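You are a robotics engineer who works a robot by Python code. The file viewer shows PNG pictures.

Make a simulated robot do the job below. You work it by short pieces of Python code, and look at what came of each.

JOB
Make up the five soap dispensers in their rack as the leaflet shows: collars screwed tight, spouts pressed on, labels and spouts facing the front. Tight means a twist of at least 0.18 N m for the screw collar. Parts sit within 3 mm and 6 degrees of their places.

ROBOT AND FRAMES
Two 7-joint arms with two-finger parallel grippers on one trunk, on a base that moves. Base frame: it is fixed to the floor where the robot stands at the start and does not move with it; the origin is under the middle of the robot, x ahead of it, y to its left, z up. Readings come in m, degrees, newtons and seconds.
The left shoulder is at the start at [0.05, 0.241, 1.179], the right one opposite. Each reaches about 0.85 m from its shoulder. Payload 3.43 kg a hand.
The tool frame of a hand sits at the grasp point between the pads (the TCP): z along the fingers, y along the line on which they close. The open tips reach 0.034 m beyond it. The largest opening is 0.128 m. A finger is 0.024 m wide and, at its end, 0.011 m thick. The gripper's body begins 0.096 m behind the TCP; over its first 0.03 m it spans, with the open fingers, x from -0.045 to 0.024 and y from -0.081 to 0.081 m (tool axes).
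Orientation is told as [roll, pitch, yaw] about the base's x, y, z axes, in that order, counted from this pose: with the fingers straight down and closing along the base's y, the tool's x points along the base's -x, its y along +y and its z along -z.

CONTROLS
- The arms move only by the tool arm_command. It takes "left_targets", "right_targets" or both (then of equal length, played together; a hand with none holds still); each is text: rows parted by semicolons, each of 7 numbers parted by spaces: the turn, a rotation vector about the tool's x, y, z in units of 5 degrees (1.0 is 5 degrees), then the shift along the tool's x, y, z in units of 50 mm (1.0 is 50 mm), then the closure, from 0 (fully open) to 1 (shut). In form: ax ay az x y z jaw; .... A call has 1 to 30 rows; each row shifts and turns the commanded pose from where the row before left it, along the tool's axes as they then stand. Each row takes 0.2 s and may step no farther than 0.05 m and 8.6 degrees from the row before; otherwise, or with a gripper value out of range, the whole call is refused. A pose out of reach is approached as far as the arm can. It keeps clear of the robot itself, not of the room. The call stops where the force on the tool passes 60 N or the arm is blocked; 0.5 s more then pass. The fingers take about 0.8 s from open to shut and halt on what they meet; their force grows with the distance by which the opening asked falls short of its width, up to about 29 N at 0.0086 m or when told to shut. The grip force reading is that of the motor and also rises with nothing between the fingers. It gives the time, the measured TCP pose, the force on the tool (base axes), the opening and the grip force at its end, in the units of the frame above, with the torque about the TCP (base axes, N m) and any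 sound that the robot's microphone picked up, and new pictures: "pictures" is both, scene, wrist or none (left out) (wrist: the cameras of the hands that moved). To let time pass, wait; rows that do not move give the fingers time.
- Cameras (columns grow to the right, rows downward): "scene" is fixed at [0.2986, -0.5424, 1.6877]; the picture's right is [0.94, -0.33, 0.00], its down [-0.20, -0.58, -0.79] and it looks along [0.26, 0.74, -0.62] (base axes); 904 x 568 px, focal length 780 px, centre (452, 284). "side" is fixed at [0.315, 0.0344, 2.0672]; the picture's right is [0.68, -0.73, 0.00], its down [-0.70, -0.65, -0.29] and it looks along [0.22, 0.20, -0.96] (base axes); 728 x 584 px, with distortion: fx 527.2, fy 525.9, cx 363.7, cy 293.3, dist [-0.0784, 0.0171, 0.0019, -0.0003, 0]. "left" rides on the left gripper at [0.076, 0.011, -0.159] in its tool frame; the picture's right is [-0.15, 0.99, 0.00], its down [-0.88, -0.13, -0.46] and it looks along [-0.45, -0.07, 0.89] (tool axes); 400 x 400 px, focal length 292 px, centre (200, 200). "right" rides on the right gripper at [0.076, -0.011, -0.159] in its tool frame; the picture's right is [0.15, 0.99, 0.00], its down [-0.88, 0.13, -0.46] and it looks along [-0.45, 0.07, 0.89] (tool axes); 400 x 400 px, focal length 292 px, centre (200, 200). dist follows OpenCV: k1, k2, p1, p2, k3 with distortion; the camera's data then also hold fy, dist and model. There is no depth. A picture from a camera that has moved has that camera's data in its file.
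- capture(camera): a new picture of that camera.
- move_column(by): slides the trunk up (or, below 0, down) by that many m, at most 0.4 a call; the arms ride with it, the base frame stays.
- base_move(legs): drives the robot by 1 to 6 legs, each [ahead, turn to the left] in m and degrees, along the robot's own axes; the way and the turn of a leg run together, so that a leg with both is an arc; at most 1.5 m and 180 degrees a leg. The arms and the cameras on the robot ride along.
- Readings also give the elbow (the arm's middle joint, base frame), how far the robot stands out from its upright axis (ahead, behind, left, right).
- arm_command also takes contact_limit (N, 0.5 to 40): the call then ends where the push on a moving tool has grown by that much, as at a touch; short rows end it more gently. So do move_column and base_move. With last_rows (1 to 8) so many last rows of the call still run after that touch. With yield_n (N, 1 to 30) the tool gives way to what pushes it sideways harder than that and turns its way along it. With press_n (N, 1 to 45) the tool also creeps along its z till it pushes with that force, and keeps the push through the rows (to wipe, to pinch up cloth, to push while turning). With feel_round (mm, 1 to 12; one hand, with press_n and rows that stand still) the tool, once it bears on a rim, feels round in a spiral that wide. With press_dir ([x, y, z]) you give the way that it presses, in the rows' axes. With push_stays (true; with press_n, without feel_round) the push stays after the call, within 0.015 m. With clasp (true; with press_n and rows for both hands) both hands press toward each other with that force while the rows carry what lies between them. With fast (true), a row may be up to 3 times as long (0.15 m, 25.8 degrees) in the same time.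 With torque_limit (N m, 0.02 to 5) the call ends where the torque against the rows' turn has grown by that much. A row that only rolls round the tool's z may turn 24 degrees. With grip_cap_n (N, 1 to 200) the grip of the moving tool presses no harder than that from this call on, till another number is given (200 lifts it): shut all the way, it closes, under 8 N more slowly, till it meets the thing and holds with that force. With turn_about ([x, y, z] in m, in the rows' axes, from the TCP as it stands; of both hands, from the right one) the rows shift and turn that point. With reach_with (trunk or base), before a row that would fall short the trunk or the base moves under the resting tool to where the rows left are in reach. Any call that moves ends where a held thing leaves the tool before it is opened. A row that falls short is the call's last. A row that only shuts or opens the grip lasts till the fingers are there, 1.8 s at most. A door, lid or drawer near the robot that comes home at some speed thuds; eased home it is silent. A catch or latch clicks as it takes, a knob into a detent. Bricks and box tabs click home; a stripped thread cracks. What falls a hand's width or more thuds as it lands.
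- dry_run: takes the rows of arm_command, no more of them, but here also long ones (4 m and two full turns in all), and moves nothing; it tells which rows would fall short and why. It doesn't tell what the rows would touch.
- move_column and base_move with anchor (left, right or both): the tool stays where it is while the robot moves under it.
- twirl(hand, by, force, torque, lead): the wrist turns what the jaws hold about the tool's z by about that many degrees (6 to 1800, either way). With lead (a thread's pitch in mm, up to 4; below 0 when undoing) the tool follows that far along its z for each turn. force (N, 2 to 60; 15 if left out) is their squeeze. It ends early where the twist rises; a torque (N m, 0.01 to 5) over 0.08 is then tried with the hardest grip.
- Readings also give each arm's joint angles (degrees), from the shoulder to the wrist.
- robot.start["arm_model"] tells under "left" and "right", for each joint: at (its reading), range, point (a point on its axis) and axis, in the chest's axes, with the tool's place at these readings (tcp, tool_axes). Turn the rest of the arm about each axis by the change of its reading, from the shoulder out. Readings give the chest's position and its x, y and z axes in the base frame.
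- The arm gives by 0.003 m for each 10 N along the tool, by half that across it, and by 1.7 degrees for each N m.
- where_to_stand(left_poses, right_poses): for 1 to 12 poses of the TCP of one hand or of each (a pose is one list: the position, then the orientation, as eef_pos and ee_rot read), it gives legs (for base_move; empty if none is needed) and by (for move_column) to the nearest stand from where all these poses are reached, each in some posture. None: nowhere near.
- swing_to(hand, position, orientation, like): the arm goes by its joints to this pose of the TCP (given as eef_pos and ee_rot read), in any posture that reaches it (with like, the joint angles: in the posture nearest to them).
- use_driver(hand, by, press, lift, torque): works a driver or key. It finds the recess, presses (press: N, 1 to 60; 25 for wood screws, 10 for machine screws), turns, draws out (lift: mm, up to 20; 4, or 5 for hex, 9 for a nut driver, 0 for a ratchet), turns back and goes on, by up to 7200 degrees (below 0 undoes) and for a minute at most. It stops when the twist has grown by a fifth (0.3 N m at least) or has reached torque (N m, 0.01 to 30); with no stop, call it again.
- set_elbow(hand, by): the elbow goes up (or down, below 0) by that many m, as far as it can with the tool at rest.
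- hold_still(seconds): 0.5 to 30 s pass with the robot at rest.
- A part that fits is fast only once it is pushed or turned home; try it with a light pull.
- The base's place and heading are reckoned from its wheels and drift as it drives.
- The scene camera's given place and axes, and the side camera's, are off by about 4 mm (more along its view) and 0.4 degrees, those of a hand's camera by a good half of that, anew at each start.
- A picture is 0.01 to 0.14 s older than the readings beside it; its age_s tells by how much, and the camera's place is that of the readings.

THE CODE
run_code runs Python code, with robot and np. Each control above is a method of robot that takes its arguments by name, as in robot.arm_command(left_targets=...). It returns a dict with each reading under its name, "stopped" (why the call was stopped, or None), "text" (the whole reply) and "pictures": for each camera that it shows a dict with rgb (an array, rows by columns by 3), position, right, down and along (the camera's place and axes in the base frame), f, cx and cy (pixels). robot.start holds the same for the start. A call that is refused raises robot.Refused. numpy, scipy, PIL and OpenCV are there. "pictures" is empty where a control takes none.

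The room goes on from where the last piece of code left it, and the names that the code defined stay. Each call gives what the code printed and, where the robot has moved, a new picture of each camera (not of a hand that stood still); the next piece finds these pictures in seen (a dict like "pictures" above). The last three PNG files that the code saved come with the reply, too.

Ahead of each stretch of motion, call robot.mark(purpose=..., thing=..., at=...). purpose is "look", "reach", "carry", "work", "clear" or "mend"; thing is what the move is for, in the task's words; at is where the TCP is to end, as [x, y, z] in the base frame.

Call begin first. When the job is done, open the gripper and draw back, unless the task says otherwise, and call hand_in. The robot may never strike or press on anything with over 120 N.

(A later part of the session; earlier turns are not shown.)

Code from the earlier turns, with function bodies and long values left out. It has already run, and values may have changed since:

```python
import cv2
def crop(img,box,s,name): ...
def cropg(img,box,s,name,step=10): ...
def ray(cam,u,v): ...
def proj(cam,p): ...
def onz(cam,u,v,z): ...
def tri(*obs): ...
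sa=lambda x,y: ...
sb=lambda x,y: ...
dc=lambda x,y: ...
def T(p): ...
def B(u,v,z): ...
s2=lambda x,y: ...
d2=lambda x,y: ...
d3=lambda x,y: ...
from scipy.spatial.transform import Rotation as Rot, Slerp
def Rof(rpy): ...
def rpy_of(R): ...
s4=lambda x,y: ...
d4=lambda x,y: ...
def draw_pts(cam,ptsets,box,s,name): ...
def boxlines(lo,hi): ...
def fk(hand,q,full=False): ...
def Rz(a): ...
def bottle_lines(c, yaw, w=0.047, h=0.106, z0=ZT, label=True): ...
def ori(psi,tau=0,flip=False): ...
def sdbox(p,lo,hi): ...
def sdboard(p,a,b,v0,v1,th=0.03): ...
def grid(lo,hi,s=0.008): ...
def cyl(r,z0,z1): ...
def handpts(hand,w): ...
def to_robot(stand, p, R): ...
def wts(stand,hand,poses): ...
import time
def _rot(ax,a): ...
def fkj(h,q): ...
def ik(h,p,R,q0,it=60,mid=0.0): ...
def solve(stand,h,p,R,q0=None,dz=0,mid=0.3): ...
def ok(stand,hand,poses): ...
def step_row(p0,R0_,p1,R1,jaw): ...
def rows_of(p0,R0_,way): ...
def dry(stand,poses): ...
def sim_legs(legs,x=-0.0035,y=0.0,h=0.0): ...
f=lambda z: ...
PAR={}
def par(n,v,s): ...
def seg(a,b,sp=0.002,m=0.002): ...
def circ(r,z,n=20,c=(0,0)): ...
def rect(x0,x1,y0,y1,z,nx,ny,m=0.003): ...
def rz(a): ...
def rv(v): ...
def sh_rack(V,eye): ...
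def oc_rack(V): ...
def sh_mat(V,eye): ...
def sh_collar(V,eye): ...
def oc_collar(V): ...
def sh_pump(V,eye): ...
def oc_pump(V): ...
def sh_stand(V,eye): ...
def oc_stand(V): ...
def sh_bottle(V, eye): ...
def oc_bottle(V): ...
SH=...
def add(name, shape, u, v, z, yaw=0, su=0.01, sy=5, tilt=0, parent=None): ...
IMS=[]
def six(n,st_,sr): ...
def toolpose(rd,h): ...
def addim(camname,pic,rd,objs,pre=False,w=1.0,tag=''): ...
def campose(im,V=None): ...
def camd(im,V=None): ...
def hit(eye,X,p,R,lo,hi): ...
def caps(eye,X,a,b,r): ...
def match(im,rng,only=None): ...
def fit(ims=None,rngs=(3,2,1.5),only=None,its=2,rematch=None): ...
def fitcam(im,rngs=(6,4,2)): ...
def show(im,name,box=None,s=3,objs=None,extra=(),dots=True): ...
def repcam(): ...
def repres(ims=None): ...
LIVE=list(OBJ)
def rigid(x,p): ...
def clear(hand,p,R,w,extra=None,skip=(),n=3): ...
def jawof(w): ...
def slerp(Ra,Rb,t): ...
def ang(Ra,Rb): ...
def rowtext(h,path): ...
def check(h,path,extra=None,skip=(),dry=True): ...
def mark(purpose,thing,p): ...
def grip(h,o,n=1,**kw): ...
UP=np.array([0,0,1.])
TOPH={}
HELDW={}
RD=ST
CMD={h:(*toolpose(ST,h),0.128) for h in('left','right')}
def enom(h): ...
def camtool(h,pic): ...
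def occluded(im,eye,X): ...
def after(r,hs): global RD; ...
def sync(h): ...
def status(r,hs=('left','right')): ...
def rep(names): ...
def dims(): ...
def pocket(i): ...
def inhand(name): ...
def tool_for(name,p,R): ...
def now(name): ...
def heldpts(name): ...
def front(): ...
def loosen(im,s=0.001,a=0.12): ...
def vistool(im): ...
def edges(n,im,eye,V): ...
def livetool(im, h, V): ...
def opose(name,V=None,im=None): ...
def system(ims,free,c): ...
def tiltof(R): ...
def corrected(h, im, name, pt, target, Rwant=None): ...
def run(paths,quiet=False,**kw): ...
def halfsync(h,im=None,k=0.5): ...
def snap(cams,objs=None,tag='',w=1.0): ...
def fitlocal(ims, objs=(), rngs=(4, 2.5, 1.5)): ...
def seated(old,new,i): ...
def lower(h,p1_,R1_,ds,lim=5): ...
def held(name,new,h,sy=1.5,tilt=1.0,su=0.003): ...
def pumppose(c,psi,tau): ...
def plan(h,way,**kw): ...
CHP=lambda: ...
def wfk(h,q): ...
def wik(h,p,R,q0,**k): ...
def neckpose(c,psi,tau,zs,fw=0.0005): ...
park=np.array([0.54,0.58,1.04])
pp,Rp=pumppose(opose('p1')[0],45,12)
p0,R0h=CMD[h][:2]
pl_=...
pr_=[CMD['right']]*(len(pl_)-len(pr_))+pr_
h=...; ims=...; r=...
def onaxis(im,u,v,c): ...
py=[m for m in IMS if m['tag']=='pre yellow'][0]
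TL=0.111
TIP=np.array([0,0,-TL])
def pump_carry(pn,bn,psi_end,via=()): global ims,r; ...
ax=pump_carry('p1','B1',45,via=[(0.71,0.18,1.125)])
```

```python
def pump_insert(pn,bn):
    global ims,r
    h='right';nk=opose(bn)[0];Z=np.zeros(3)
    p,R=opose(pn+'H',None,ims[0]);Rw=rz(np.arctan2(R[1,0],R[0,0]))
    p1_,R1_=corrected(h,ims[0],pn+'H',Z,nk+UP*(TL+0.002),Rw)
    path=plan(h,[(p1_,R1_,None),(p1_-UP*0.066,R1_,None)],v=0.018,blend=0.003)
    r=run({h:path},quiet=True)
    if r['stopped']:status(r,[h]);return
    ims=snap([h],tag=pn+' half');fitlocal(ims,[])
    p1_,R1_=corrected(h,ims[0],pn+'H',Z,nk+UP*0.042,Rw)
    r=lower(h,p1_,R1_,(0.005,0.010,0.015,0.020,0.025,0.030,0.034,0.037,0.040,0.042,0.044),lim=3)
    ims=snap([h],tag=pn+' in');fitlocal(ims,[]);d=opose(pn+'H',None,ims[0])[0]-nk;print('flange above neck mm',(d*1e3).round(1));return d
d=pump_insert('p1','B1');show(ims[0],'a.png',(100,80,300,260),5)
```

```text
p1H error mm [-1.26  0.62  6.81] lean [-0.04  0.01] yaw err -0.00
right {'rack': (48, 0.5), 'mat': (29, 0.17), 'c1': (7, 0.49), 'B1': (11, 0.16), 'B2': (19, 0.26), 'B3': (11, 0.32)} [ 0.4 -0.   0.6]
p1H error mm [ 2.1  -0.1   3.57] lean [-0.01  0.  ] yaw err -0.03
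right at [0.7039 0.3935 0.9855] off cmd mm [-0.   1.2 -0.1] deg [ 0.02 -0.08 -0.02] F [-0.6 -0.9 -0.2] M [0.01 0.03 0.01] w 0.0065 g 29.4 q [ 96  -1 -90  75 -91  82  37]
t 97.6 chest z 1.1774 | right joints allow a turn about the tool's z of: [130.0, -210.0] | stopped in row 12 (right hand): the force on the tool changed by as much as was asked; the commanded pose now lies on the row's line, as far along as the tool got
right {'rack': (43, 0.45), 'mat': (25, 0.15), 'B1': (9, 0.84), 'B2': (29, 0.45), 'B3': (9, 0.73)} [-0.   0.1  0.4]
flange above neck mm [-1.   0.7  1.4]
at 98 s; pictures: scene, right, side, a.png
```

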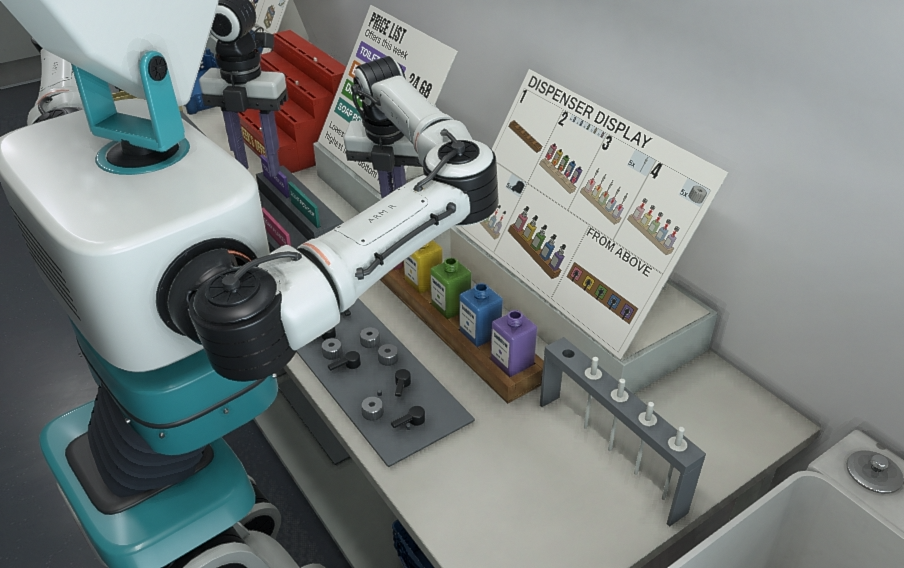

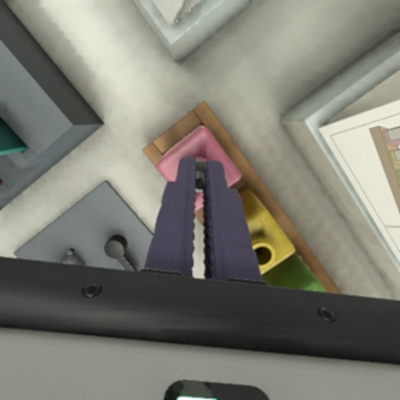

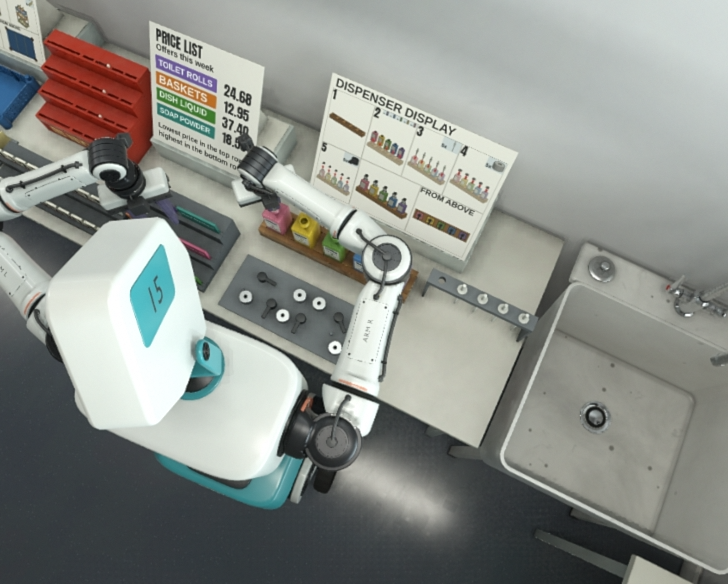

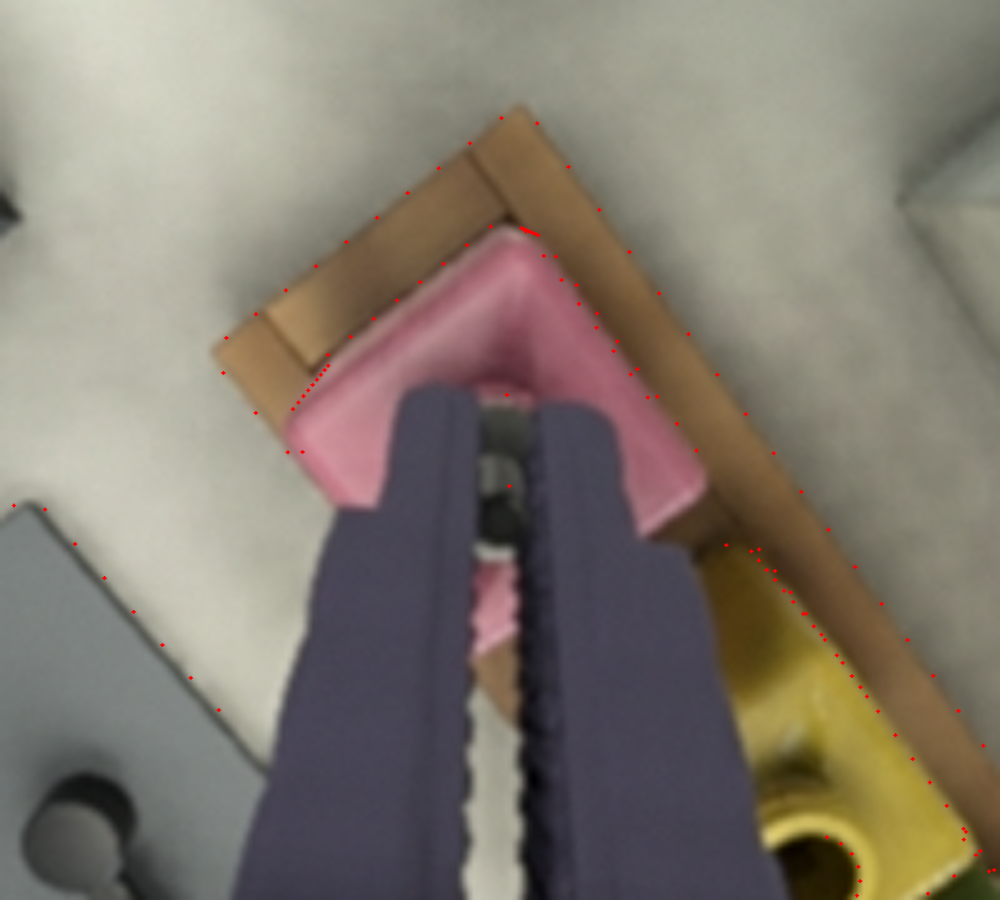

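```python
par('dT',0.002,0.001)
def pump_release(pn,bn,new):
    h='right';mark('clear','pump',CMD[h][0]+UP*0.05);grip(h,0.024,quiet=True);HELDW[h]=0
    LIVE.remove(pn+'H');c=opose(bn)[0];add(new,'pump',c[0],c[1],['zb','floor','dT'],su=0.0015,sy=0);LIVE.append(new);TOPH[bn]=0.03
def pump_fetch(pn,psi=45):
    global ims,r
    h='right';c=opose(pn)[0];pp,Rp=pumppose(c,psi,12);p0,R0h=CMD[h][:2]
    path=plan(h,[(p0+UP*0.055,R0h,None),(pp+UP*0.055,Rp,None),(pp+UP*0.02,Rp,None),(pp,Rp,None)],blend=[0.02,0.025,0.0],v=0.04)
    if not check(h,path,skip=('stems',)):return False
    mark('reach','pump',pp);r=run({h:path})
    ims=snap([h],tag='at '+pn);fitlocal(ims,[])
    p,R=livetool(ims[0],h,PAR);e=R.T@(c-p)-Rp.T@(c-pp);print('offset in tool mm',(e*1e3).round(1))
    if r['stopped'] or np.abs(e).max()>0.004:return False
    if abs(e[1])>0.001 or abs(e[2])>0.002:
        r=run({h:[(CMD[h][0]+R@e,CMD[h][1],CMD[h][2])]},quiet=True)
    return True
pump_release('p1','B1','P1')
if pump_fetch('p2'):
    ax=pump_carry('p2','B2',45)
    show(ims[0],'a.png',(100,80,300,260),4,extra=[ax[-1]]);show(ims[2],'c.png',(240,150,360,260),6,extra=[ax[-1]])
```

```text
right 16 rows; nearest: [(-0.0035, 'B1', 0), (0.0028, 'stand', 15), (0.049, 'B2', 0), (0.0541, 'B5', 9)]
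every row is in reach
right at [ 0.7196 -0.0842  0.9789] off cmd mm [-0.6  0.7 -0.6] deg [ 0.14  0.19 -0.05] F [ 0.6 -0.4  0.6] M [ 0.02 -0.02 -0.02] w 0.0237 g 0.1 q [ 90  75 -84 105 -86  84 -10]
t 101.9 chest z 1.1753 | right joints allow a turn about the tool's z of: [180.0, -160.0]
right {'rack': (28, 0.32), 'mat': (17, 0.09), 'stand': (24, 0.25), 'p2': (24, 0.14), 'B5': (20, 0.21)} [ 0.3 -0.6 -0.2]
offset in tool mm [-0.6  0.7 -0.8]
right at [ 0.7196 -0.0842  0.9789] off cmd mm [-0.7  0.7 -0.6] deg [ 0.12  0.19 -0.05] F [-0.5  0.4  0.4] M [0.02 0.01 0.01] w 0.0068 g 29.1 q [ 90  75 -84 105 -86  84 -10]
t 102.7 chest z 1.1753 | right joints allow a turn about the tool's z of: [180.0, -160.0]
right 13 rows; nearest: [(0.0024, 'stems', 0), (0.009, 'B2', 12), (0.0268, 'B3', 8), (0.0268, 'B4', 6)]
right 17 rows; nearest: [(0.0884, 'lplinth', 0), (0.0892, 'leaflet', 0), (0.1079, 'B1', 16), (0.1113, 'B5', 0)]
every row is in reach
right at [0.7021 0.3136 1.1052] off cmd mm [-2.3  0.8  1.5] deg [-0.09  0.04 -0.04] F [ 0.1 -0.   0.4] M [-0.04  0.01  0.  ] w 0.0068 g 28.7 q [107  12 -83  84 -81  92  34]
t 106.5 chest z 1.1753 | right joints allow a turn about the tool's z of: [140.0, -200.0]
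right {'rack': (82, 0.37), 'mat': (51, 0.13), 'c1': (36, 0.38), 'c2': (18, 0.27), 'c4': (36, 0.35), 'B1': (33, 0.8), 'B2': (21, 0.22), 'B5': (14, 0.28), 'B4': (45, 0.47), 'B3': (18, 0.44), 'P1': (33, 0.9)} [ 0.4 -1.7  0.6]
scene {} 
side {} 
tip err [-0.8  1.6  8.4]
at 107 s; pictures: scene, right, side, a.png, c.png
```

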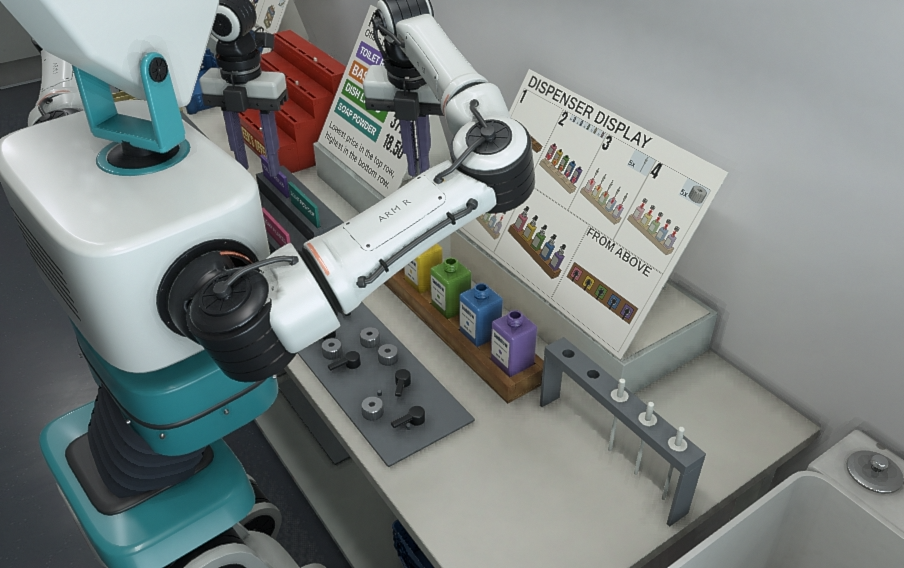

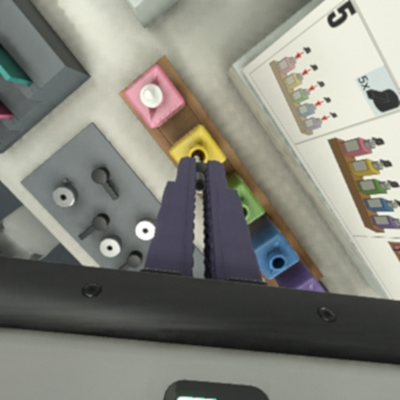

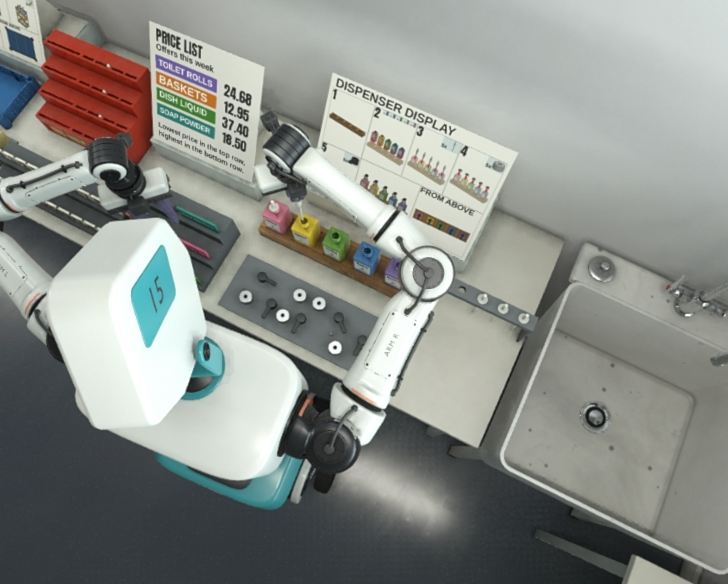

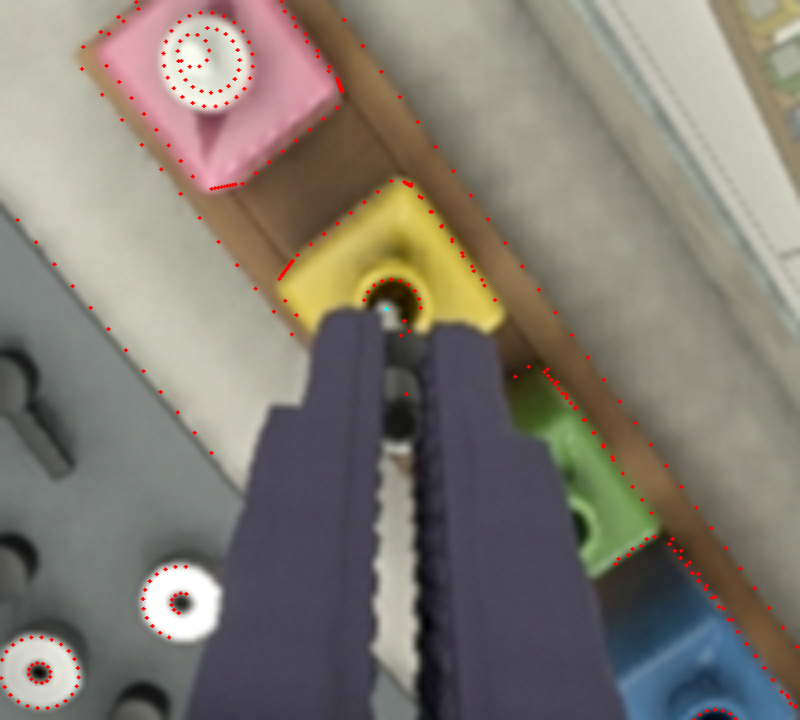

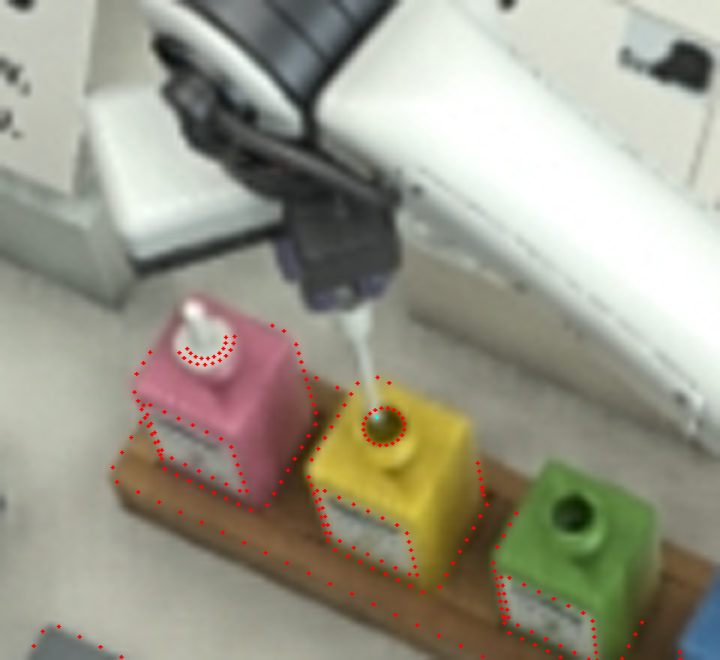

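```python
def oc_pump(V): return [((-.0045,-.0045,0),(.0045,.0045,V['sH']-0.006)),((-.011,-.011,-0.0012),(.011,.011,-0.0006))]
SH['pump']=(sh_pump,oc_pump,['dR','sR','sH'])
fitlocal(ims,['B1','P1']);rep(['B1','P1'])
d=pump_insert('p2','B2')
if d is not None and d[2]<0.004:
    pump_release('p2','B2','P2')
    if pump_fetch('p3'):
        ax=pump_carry('p3','B3',45)
        show(ims[0],'a.png',(80,30,300,260),4,extra=[ax[-1]]);show(ims[2],'c.png',(250,160,390,280),6,extra=[ax[-1]])
```

```text
right {'rack': (79, 0.38), 'mat': (50, 0.22), 'c1': (36, 0.3), 'c2': (20, 0.3), 'c4': (36, 0.37), 'B1': (24, 0.21), 'B2': (20, 0.18), 'B5': (14, 0.26), 'B4': (45, 0.43), 'B3': (19, 0.38), 'P1': (34, 0.15)} [-0.1 -1.2  0.9]
scene {} 
side {'B1': (46, 0.32), 'P1': (13, 0.15)} 
B1        [0.7076 0.3962 0.9466] yaw 180.3 sd mm [0.23, 0.35, 0.0] 
P1        [0.7072 0.3968 0.9486] yaw 0.0 sd mm [0.25, 0.26, 0.0] 
p2H error mm [-1.33  1.75  6.21] lean [-0.09  0.03] yaw err -0.00
right {'rack': (58, 0.33), 'mat': (38, 0.22), 'c1': (36, 0.39), 'c2': (27, 0.28), 'B1': (24, 0.3), 'B2': (10, 0.38), 'B4': (15, 0.17), 'B3': (19, 0.39), 'P1': (33, 0.24)} [-0.9 -0.   0.9]
p2H error mm [ 0.25 -2.22  5.61] lean [ 0.23 -0.26] yaw err -0.04
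right at [0.7051 0.3143 0.9851] off cmd mm [-0.2  0.8  0.1] deg [ 0.25  0.13 -0.05] F [-0.7 -0.1  0.8] M [-0.02  0.04  0.  ] w 0.0068 g 28.9 q [ 96  14 -91  90 -91  81  38]
t 111.3 chest z 1.1773 | right joints allow a turn about the tool's z of: [130.0, -210.0] | stopped in row 12 (right hand): the force on the tool changed by as much as was asked; the commanded pose now lies on the row's line, as far along as the tool got
right {'rack': (52, 0.41), 'mat': (26, 0.39), 'c1': (31, 0.47), 'c2': (3, 0.32), 'B1': (26, 0.45), 'B2': (9, 0.77), 'B4': (8, 0.33), 'B3': (29, 0.27), 'P1': (32, 0.27)} [ 0.5 -0.   0.2]
flange above neck mm [1.2 1.2 0.2]
right 16 rows; nearest: [(-0.002, 'B2', 0), (0.0028, 'stand', 15), (0.0412, 'B1', 0), (0.0507, 'B3', 0)]
every row is in reach
right at [ 0.7213 -0.135   0.9789] off cmd mm [ 1.1  0.  -0.7] deg [ 0.07  0.22 -0.07] F [ 0.3 -0.4 -1. ] M [-0.01  0.02 -0.01] w 0.0237 g 0.1 q [ 89  80 -84 100 -85  84 -19]
t 116.0 chest z 1.1802 | right joints allow a turn about the tool's z of: [190.0, -150.0]
right {'rack': (15, 0.16), 'mat': (4, 0.2), 'stand': (39, 0.16), 'p3': (23, 0.22), 'B5': (6, 0.26)} [ 0.1 -0.2 -0.1]
offset in tool mm [-0.7 -0.9 -0.8]
right at [ 0.7212 -0.1349  0.9788] off cmd mm [ 1.   0.2 -0.8] deg [ 0.07  0.23 -0.07] F [0.1 0.6 0.8] M [-0.01  0.02  0.  ] w 0.0065 g 29.2 q [ 89  80 -84 100 -85  84 -19]
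t 116.7 chest z 1.1802 | right joints allow a turn about the tool's z of: [190.0, -150.0]
right 12 rows; nearest: [(0.0025, 'stems', 0), (0.009, 'B3', 11), (0.0269, 'B4', 7), (0.0269, 'B5', 5)]
right 16 rows; nearest: [(0.108, 'lplinth', 0), (0.1085, 'B2', 15), (0.1119, 'leaflet', 0), (0.1212, 'B3', 15)]
every row is in reach
right at [0.7058 0.2314 1.1054] off cmd mm [0.6 1.1 1.8] deg [ 0.1  -0.02  0.07] F [0.3 0.6 0.7] M [ 0.02 -0.01  0.01] w 0.0065 g 29.2 q [107  26 -83  95 -80  93  31]
t 120.3 chest z 1.1772 | right joints allow a turn about the tool's z of: [140.0, -200.0]
right {'rack': (75, 0.33), 'mat': (53, 0.24), 'c1': (36, 0.33), 'c2': (36, 0.2), 'c3': (36, 0.29), 'c4': (36, 0.35), 'B1': (39, 0.24), 'B2': (24, 0.21), 'B5': (42, 0.39), 'B4': (14, 0.25), 'B3': (19, 0.42), 'P1': (30, 0.17), 'P2': (33, 0.33)} [-0.2  0.2  0.4]
scene {} 
side {} 
tip err [0.9 0.7 9.5]
at 120 s; pictures: scene, right, side, a.png, c.png
```

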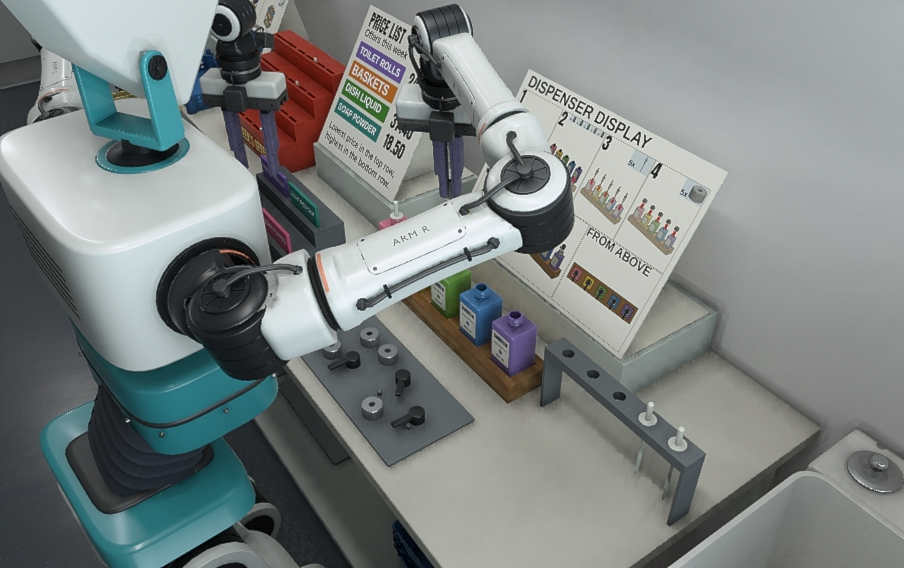

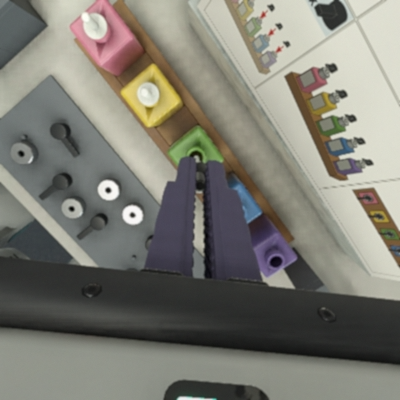

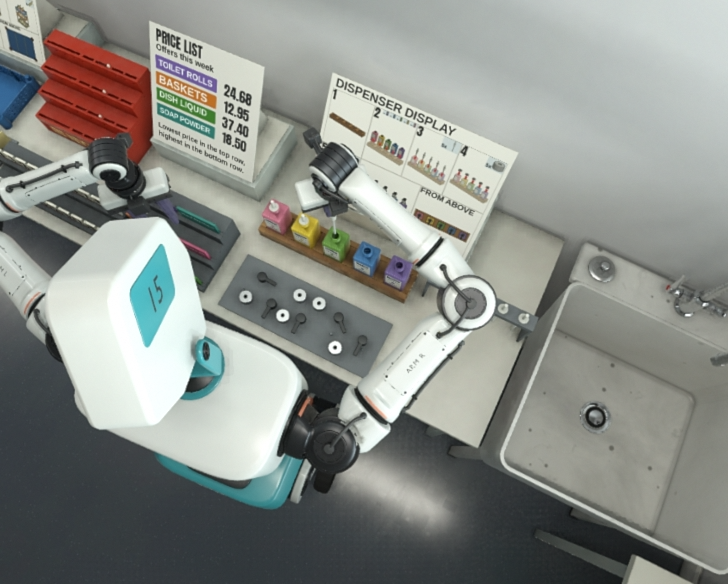

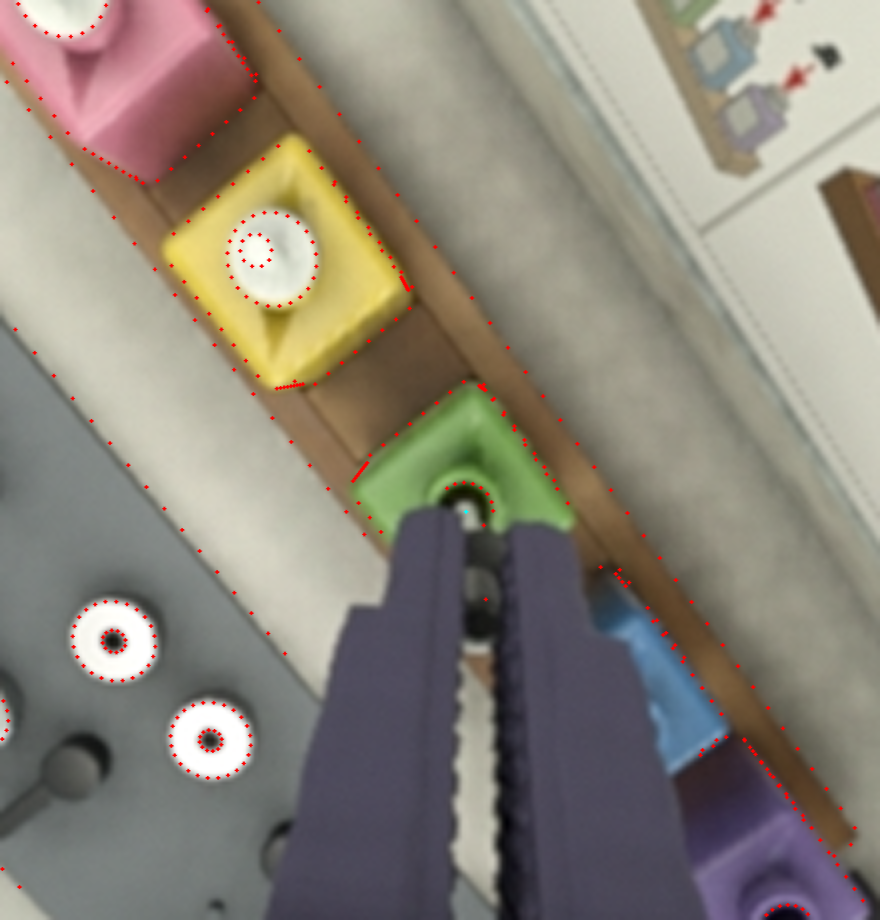

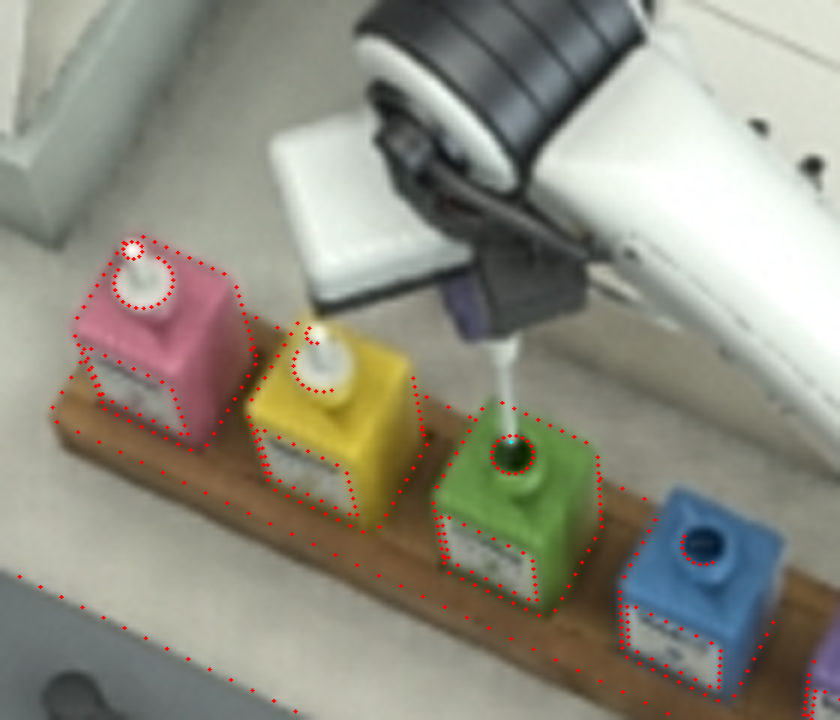

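```python
old=ims[0];time.sleep(0.5)
new=snap(['right'],tag='p3 over again');fitlocal(new,[]);print(livetool(old,h,PAR)[0],livetool(new[0],h,PAR)[0],old['tool'][h][0],new[0]['tool'][h][0],CMD[h][0],toolpose(RD,h)[0])
a=cv2.cvtColor(old['pic']['rgb'],cv2.COLOR_RGB2GRAY)[:140].astype(np.float32);b=cv2.cvtColor(new[0]['pic']['rgb'],cv2.COLOR_RGB2GRAY)[:140].astype(np.float32)
print(cv2.phaseCorrelate(a,b),np.abs(a-b).mean())
for m in IMS:
    if m['cam']=='right' and m['tag'][:2] in('p1','p2','p3','at'):print(m['tag'],m['pic']['age_s'],(livetool(m,h,PAR)[0]-m['tool'][h][0]).round(4))
```

```text
right {'rack': (78, 0.34), 'mat': (53, 0.25), 'c1': (36, 0.33), 'c2': (36, 0.22), 'c3': (36, 0.31), 'c4': (36, 0.34), 'B1': (39, 0.27), 'B2': (24, 0.21), 'B5': (42, 0.37), 'B4': (14, 0.23), 'B3': (19, 0.41), 'P1': (30, 0.22), 'P2': (32, 0.37)} [-0.1  0.2  0.4]
[0.7057 0.231  1.1051] [0.7057 0.231  1.1051] [0.7058 0.2314 1.1054] [0.7058 0.2314 1.1054] [0.7051 0.2303 1.1036] [0.7076 0.23   1.1055]
((0.005249773113519041, 0.004725114333240299), 0.9897584610515171) 6.2668037
p1 again 0.054 [ 0.0003  0.0004 -0.0004]
at p1 0.038 [0.0008 0.0008 0.0008]
p1 over 0.035 [ 0.0008 -0.0004 -0.0003]
p1 half 0.045 [ 0.0004 -0.0004 -0.0006]
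p1 in 0.032 [-0.0002 -0.     -0.0004]
at p2 0.031 [ 0.0008  0.0003 -0.    ]
p2 over 0.045 [ 0.0009  0.001  -0.0013]
p2 half 0.055 [-0.0008  0.0004 -0.0009]
p2 in 0.032 [ 0.0003 -0.0003 -0.0002]
at p3 0.023 [ 0.0003 -0.0001  0.    ]
p3 over 0.055 [-0.     -0.0004 -0.0003]
p3 over again 0.055 [-0.     -0.0004 -0.0003]
at 120 s; pictures: none, as the robot has not moved
```

```python
IMS[-1]['on']=False;ims=[old]
def corrected(h,im,name,pt,target,Rwant=None,k=1.0):
    p,R=opose(name,None,im);q=p+R@pt;M=np.eye(3) if Rwant is None else Rwant@R.T
    print(name,'error mm',((q-target)*1e3).round(2),'lean',tiltof(R),'yaw err %.2f'%-np.degrees(Rot.from_matrix(M).as_rotvec()[2]))
    M=slerp(np.eye(3),M,k);target=np.array(target,float);target[:2]=q[:2]+k*(target[:2]-q[:2])
    tp_,_=livetool(im,h,PAR);newt=target+M@(tp_-q)
    return CMD[h][0]+(newt-tp_),M@CMD[h][1]
def pump_insert(pn,bn):
    global ims,r
    h='right';nk=opose(bn)[0];Z=np.zeros(3)
    p,R=opose(pn+'H',None,ims[0]);Rw=rz(np.arctan2(R[1,0],R[0,0]))
    p1_,R1_=corrected(h,ims[0],pn+'H',Z,nk+UP*(TL+0.002),Rw,0.5)
    path=plan(h,[(p1_,R1_,None),(p1_-UP*0.068,R1_,None)],v=0.018,blend=0.003)
    r=run({h:path},quiet=True)
    if r['stopped']:status(r,[h]);return
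    ims=snap([h],tag=pn+' half');fitlocal(ims,[])
    p1_,R1_=corrected(h,ims[0],pn+'H',Z,nk+UP*0.041,Rw,0.6)
    r=lower(h,p1_,R1_,(0.005,0.010,0.015,0.020,0.025,0.030,0.034,0.037,0.040,0.042,0.044),lim=3)
    ims=snap([h],tag=pn+' in');fitlocal(ims,[]);d=opose(pn+'H',None,ims[0])[0]-nk;print('flange above neck mm',(d*1e3).round(1));return d
d=pump_insert('p3','B3')
if d is not None and d[2]<0.004:
    pump_release('p3','B3','P3')
    if pump_fetch('p4'):
        ax=pump_carry('p4','B4',45)
        show(ims[0],'a.png',(80,30,300,260),4,extra=[ax[-1]])
```

```text
p3H error mm [0.69 0.68 7.52] lean [-0.12 -0.01] yaw err 0.00
right {'rack': (73, 0.6), 'mat': (33, 0.27), 'c2': (36, 0.16), 'c3': (36, 0.24), 'c4': (36, 0.39), 'B1': (27, 0.22), 'B2': (24, 0.24), 'B5': (14, 0.14), 'B4': (20, 0.2), 'B3': (9, 0.41), 'P1': (8, 0.65), 'P2': (31, 0.51)} [-0.2  0.7  1. ]
p3H error mm [0.21 0.44 3.03] lean [-0.19  0.01] yaw err -0.02
right at [0.705  0.2303 0.9858] off cmd mm [0.2 0.6 0.3] deg [0.2  0.18 0.04] F [-0.8  0.5  1. ] M [ 0.    0.01 -0.03] w 0.0065 g 28.7 q [ 96  29 -91 102 -90  81  34]
t 124.7 chest z 1.1768 | right joints allow a turn about the tool's z of: [130.0, -200.0] | stopped in row 11 (right hand): the force on the tool changed by as much as was asked; the commanded pose now lies on the row's line, as far along as the tool got
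right {'rack': (75, 0.45), 'mat': (23, 0.39), 'c2': (36, 0.11), 'c3': (31, 0.19), 'c4': (27, 0.65), 'B1': (18, 0.48), 'B2': (27, 0.23), 'B5': (9, 0.11), 'B4': (29, 0.26), 'B3': (9, 0.25), 'P2': (32, 0.33)} [ 0.1 -0.1  1.2]
flange above neck mm [-0.1 -0.2  0. ]
right 15 rows; nearest: [(-0.002, 'B3', 0), (0.0028, 'stand', 14), (0.045, 'B2', 0), (0.0501, 'B4', 0)]
every row is in reach
right at [ 0.7169 -0.1841  0.9766] off cmd mm [-3.3  1.  -2.9] deg [0.31 0.16 0.09] F [-0.4  0.5 -0.2] M [-0.03  0.01  0.02] w 0.0236 g 0.0 q [ 89  83 -84  95 -84  85 -28]
t 129.0 chest z 1.18 | right joints allow a turn about the tool's z of: [200.0, -140.0]
right {'stand': (30, 0.19), 'p4': (27, 0.23)} [-0.   0.2 -0.3]
offset in tool mm [ 2.2  3.3 -2.2]
right at [ 0.72   -0.1862  0.9807] off cmd mm [-3.9  0.1 -1.4] deg [ 0.32  0.1  -0.03] F [ 0.5 -0.5 -0.6] M [ 0.   -0.02  0.  ] w 0.0066 g 29.3 q [ 90  82 -84  93 -84  85 -28]
t 130.3 chest z 1.1799 | right joints allow a turn about the tool's z of: [200.0, -140.0]
right 12 rows; nearest: [(0.0021, 'stems', 0), (0.009, 'B4', 11), (0.0276, 'B5', 7), (0.0321, 'stand', 0)]
right 16 rows; nearest: [(0.1105, 'B3', 15), (0.1231, 'B4', 15), (0.1333, 'B5', 15), (0.1378, 'lplinth', 0)]
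every row is in reach
right at [0.7042 0.1469 1.1065] off cmd mm [0.6 0.3 1. ] deg [-0.03 -0.05 -0.05] F [ 0.2 -0.4  0.1] M [ 0.   -0.03 -0.03] w 0.0066 g 29.1 q [107  41 -82 102 -78  94  25]
t 133.9 chest z 1.177 | right joints allow a turn about the tool's z of: [150.0, -190.0]
right {'rack': (86, 0.57), 'mat': (51, 0.18), 'stand': (20, 0.11), 'c2': (36, 0.13), 'c3': (36, 0.24), 'c4': (36, 0.29), 'c5': (36, 0.36), 'B1': (6, 0.39), 'B2': (36, 0.26), 'B5': (18, 0.14), 'B4': (19, 0.3), 'B3': (24, 0.44), 'P2': (30, 0.29), 'P3': (30, 0.41)} [-0.9 -0.9  0.3]
scene {} 
side {} 
tip err [0.8 1.  8.5]
at 134 s; pictures: scene, right, side, a.png
```

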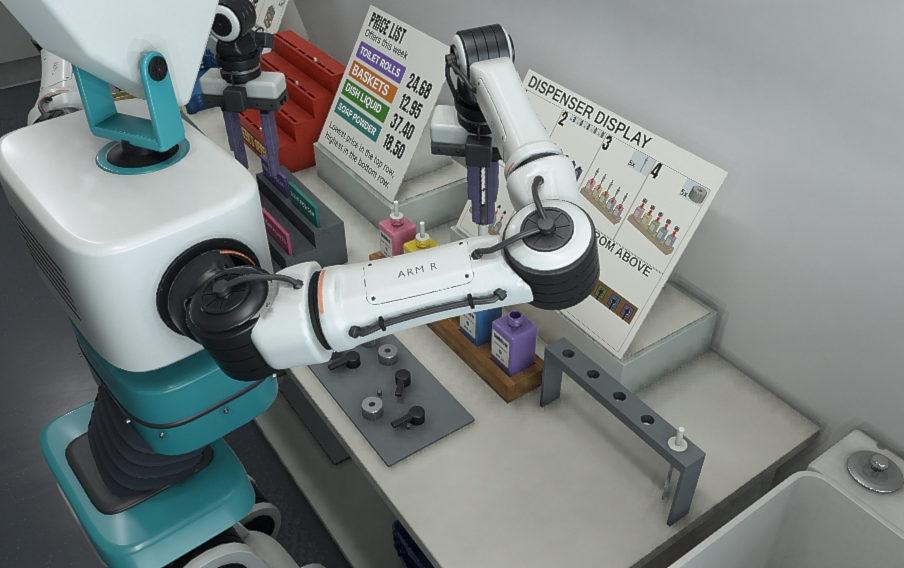

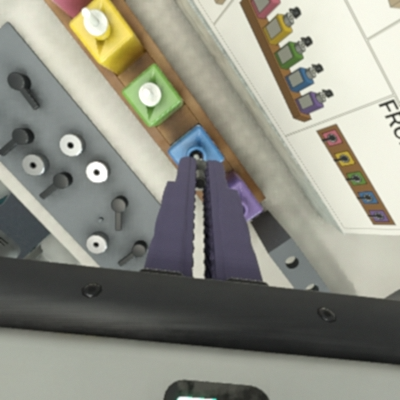

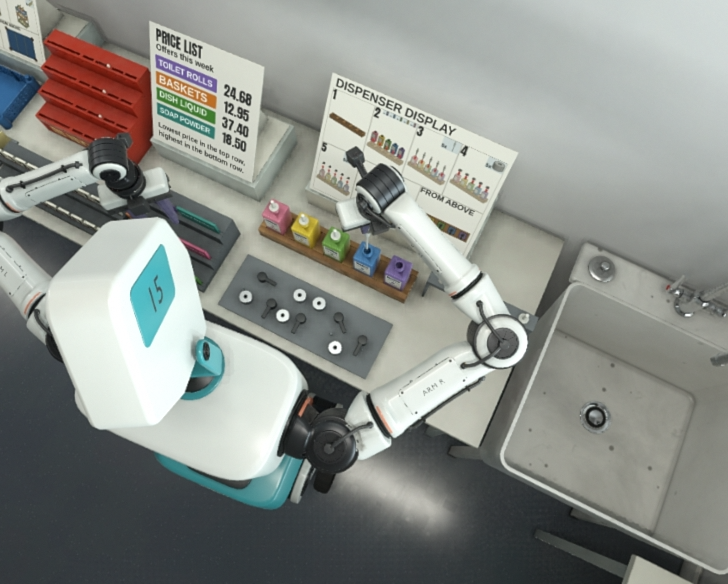

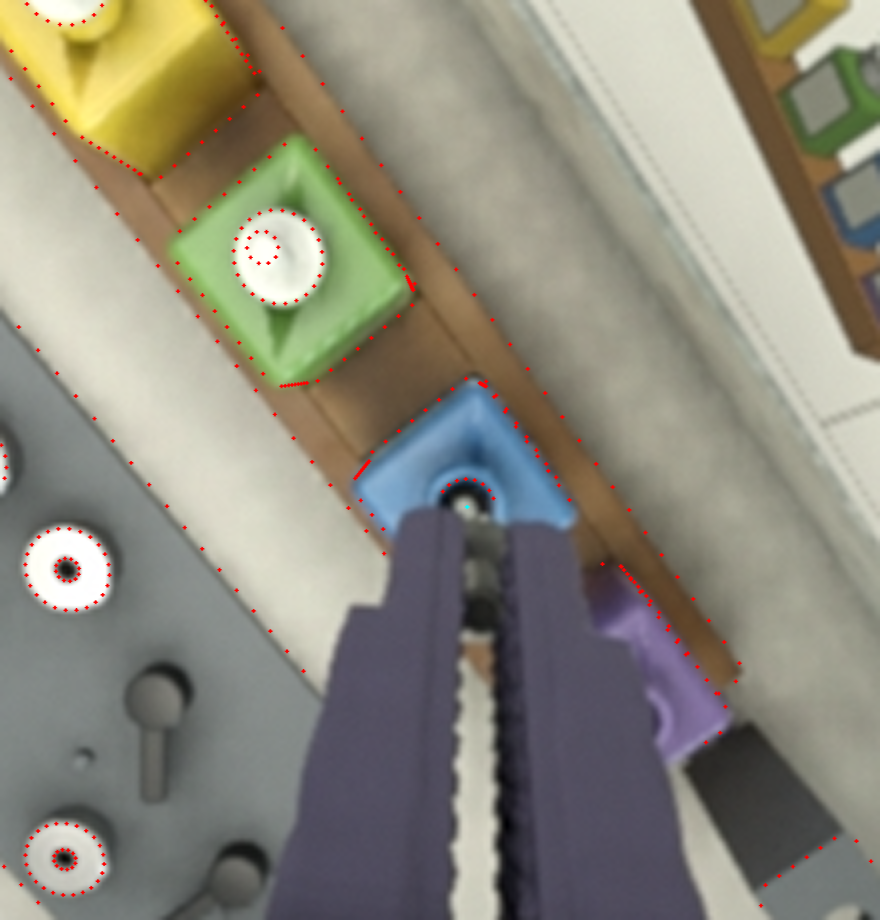

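```python
d=pump_insert('p4','B4')
if d is not None and d[2]<0.004:
    pump_release('p4','B4','P4')
    if pump_fetch('p5'):
        ax=pump_carry('p5','B5',45)
        show(ims[0],'a.png',(80,30,300,260),4,extra=[ax[-1]])
print([l for l in RD['text'].split('\n') if l.startswith(('robot x','chest','trunk'))])
```

```text
p4H error mm [0.62 1.16 6.5 ] lean [-0.1   0.09] yaw err -0.00
right {'rack': (77, 0.35), 'mat': (34, 0.2), 'stand': (8, 0.13), 'c2': (36, 0.17), 'c3': (36, 0.21), 'c4': (15, 0.53), 'c5': (3, 0.68), 'B2': (25, 0.3), 'B5': (27, 0.22), 'B4': (13, 0.3), 'B3': (24, 0.36), 'P2': (4, 0.19), 'P3': (32, 0.66)} [-0.5 -1.3 -0.4]
p4H error mm [-0.99 -0.08  3.92] lean [-0.1   0.03] yaw err 0.01
right at [0.7025 0.1467 0.9875] off cmd mm [-1.5  0.6  0.6] deg [ 0.06 -0.3   0.04] F [ 0.1 -0.4  0.7] M [-0.01 -0.01  0.03] w 0.0066 g 29.0 q [ 95  44 -89 110 -90  82  27]
t 138.4 chest z 1.1768 | right joints allow a turn about the tool's z of: [140.0, -200.0] | stopped in row 12 (right hand): the force on the tool changed by as much as was asked; the commanded pose now lies on the row's line, as far along as the tool got
right {'rack': (73, 0.35), 'mat': (23, 0.22), 'c2': (36, 0.19), 'c3': (36, 0.17), 'B2': (15, 0.24), 'B5': (30, 0.23), 'B4': (9, 0.34), 'B3': (24, 1.04), 'P3': (32, 0.52)} [-0.  -0.4  0.2]
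flange above neck mm [-0.4 -0.   0.8]
right 14 rows; nearest: [(-0.0031, 'B4', 0), (0.0028, 'stand', 13), (0.0454, 'B3', 0), (0.0499, 'B5', 0)]
every row is in reach
right at [ 0.7193 -0.234   0.9767] off cmd mm [-1.   1.  -2.9] deg [ 0.46  0.08 -0.02] F [-0.5 -0.2 -0.4] M [0.01 0.01 0.  ] w 0.0237 g 0.1 q [ 88  84 -83  86 -83  86 -37]
t 142.4 chest z 1.1791 | right joints allow a turn about the tool's z of: [200.0, -130.0]
right {'stand': (23, 0.09), 'p5': (27, 0.12)} [ 0.2  0.3 -0.1]
offset in tool mm [ 0.6  1.4 -2.5]
right at [ 0.7199 -0.2352  0.9794] off cmd mm [-1.4  0.9 -2.7] deg [ 0.46 -0.01  0.05] F [-0.   0.2  0.3] M [ 0.03 -0.01 -0.03] w 0.0066 g 28.8 q [ 89  84 -83  86 -83  86 -37]
t 143.7 chest z 1.179 | right joints allow a turn about the tool's z of: [210.0, -130.0]
right 11 rows; nearest: [(0.0036, 'stems', 0), (0.009, 'B5', 10), (0.0336, 'stand', 0), (0.0582, 'B4', 10)]
right 15 rows; nearest: [(0.1087, 'B4', 14), (0.1218, 'B5', 14), (0.1416, 'table', 0), (0.1519, 'leaflet', 14)]
every row is in reach
right at [0.7034 0.0652 1.1009] off cmd mm [-2.3 -0.7 -3.4] deg [-0.01  0.14  0.01] F [-0.8  0.9 -0.5] M [ 0.    0.01 -0.03] w 0.0066 g 28.9 q [105  54 -81 106 -78  96  16]
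t 147.1 chest z 1.1765 | right joints allow a turn about the tool's z of: [160.0, -190.0]
right {'rack': (73, 0.19), 'mat': (66, 0.19), 'stand': (20, 0.23), 'c2': (36, 0.13), 'c3': (36, 0.21), 'c5': (36, 0.28), 'B2': (5, 0.09), 'B5': (20, 0.27), 'B4': (24, 0.46), 'B3': (35, 0.48), 'P3': (30, 0.31), 'P4': (31, 0.26)} [-0.4 -0.5 -0.4]
scene {} 
side {} 
tip err [-1.9 -0.6  4.8]
['trunk travel left (down, up): [-0.348, 0.053]', 'robot x, y, heading: [0.1568, 0.2961, 22.0]', 'chest position: [0.1551, 0.2967, 1.1765]', 'chest axes: [[0.928, 0.3726, -0.0001], [-0.3726, 0.928, 0.0001], [0.0001, -0.0001, 1.0]]']
at 147 s; pictures: scene, right, side, a.png
```

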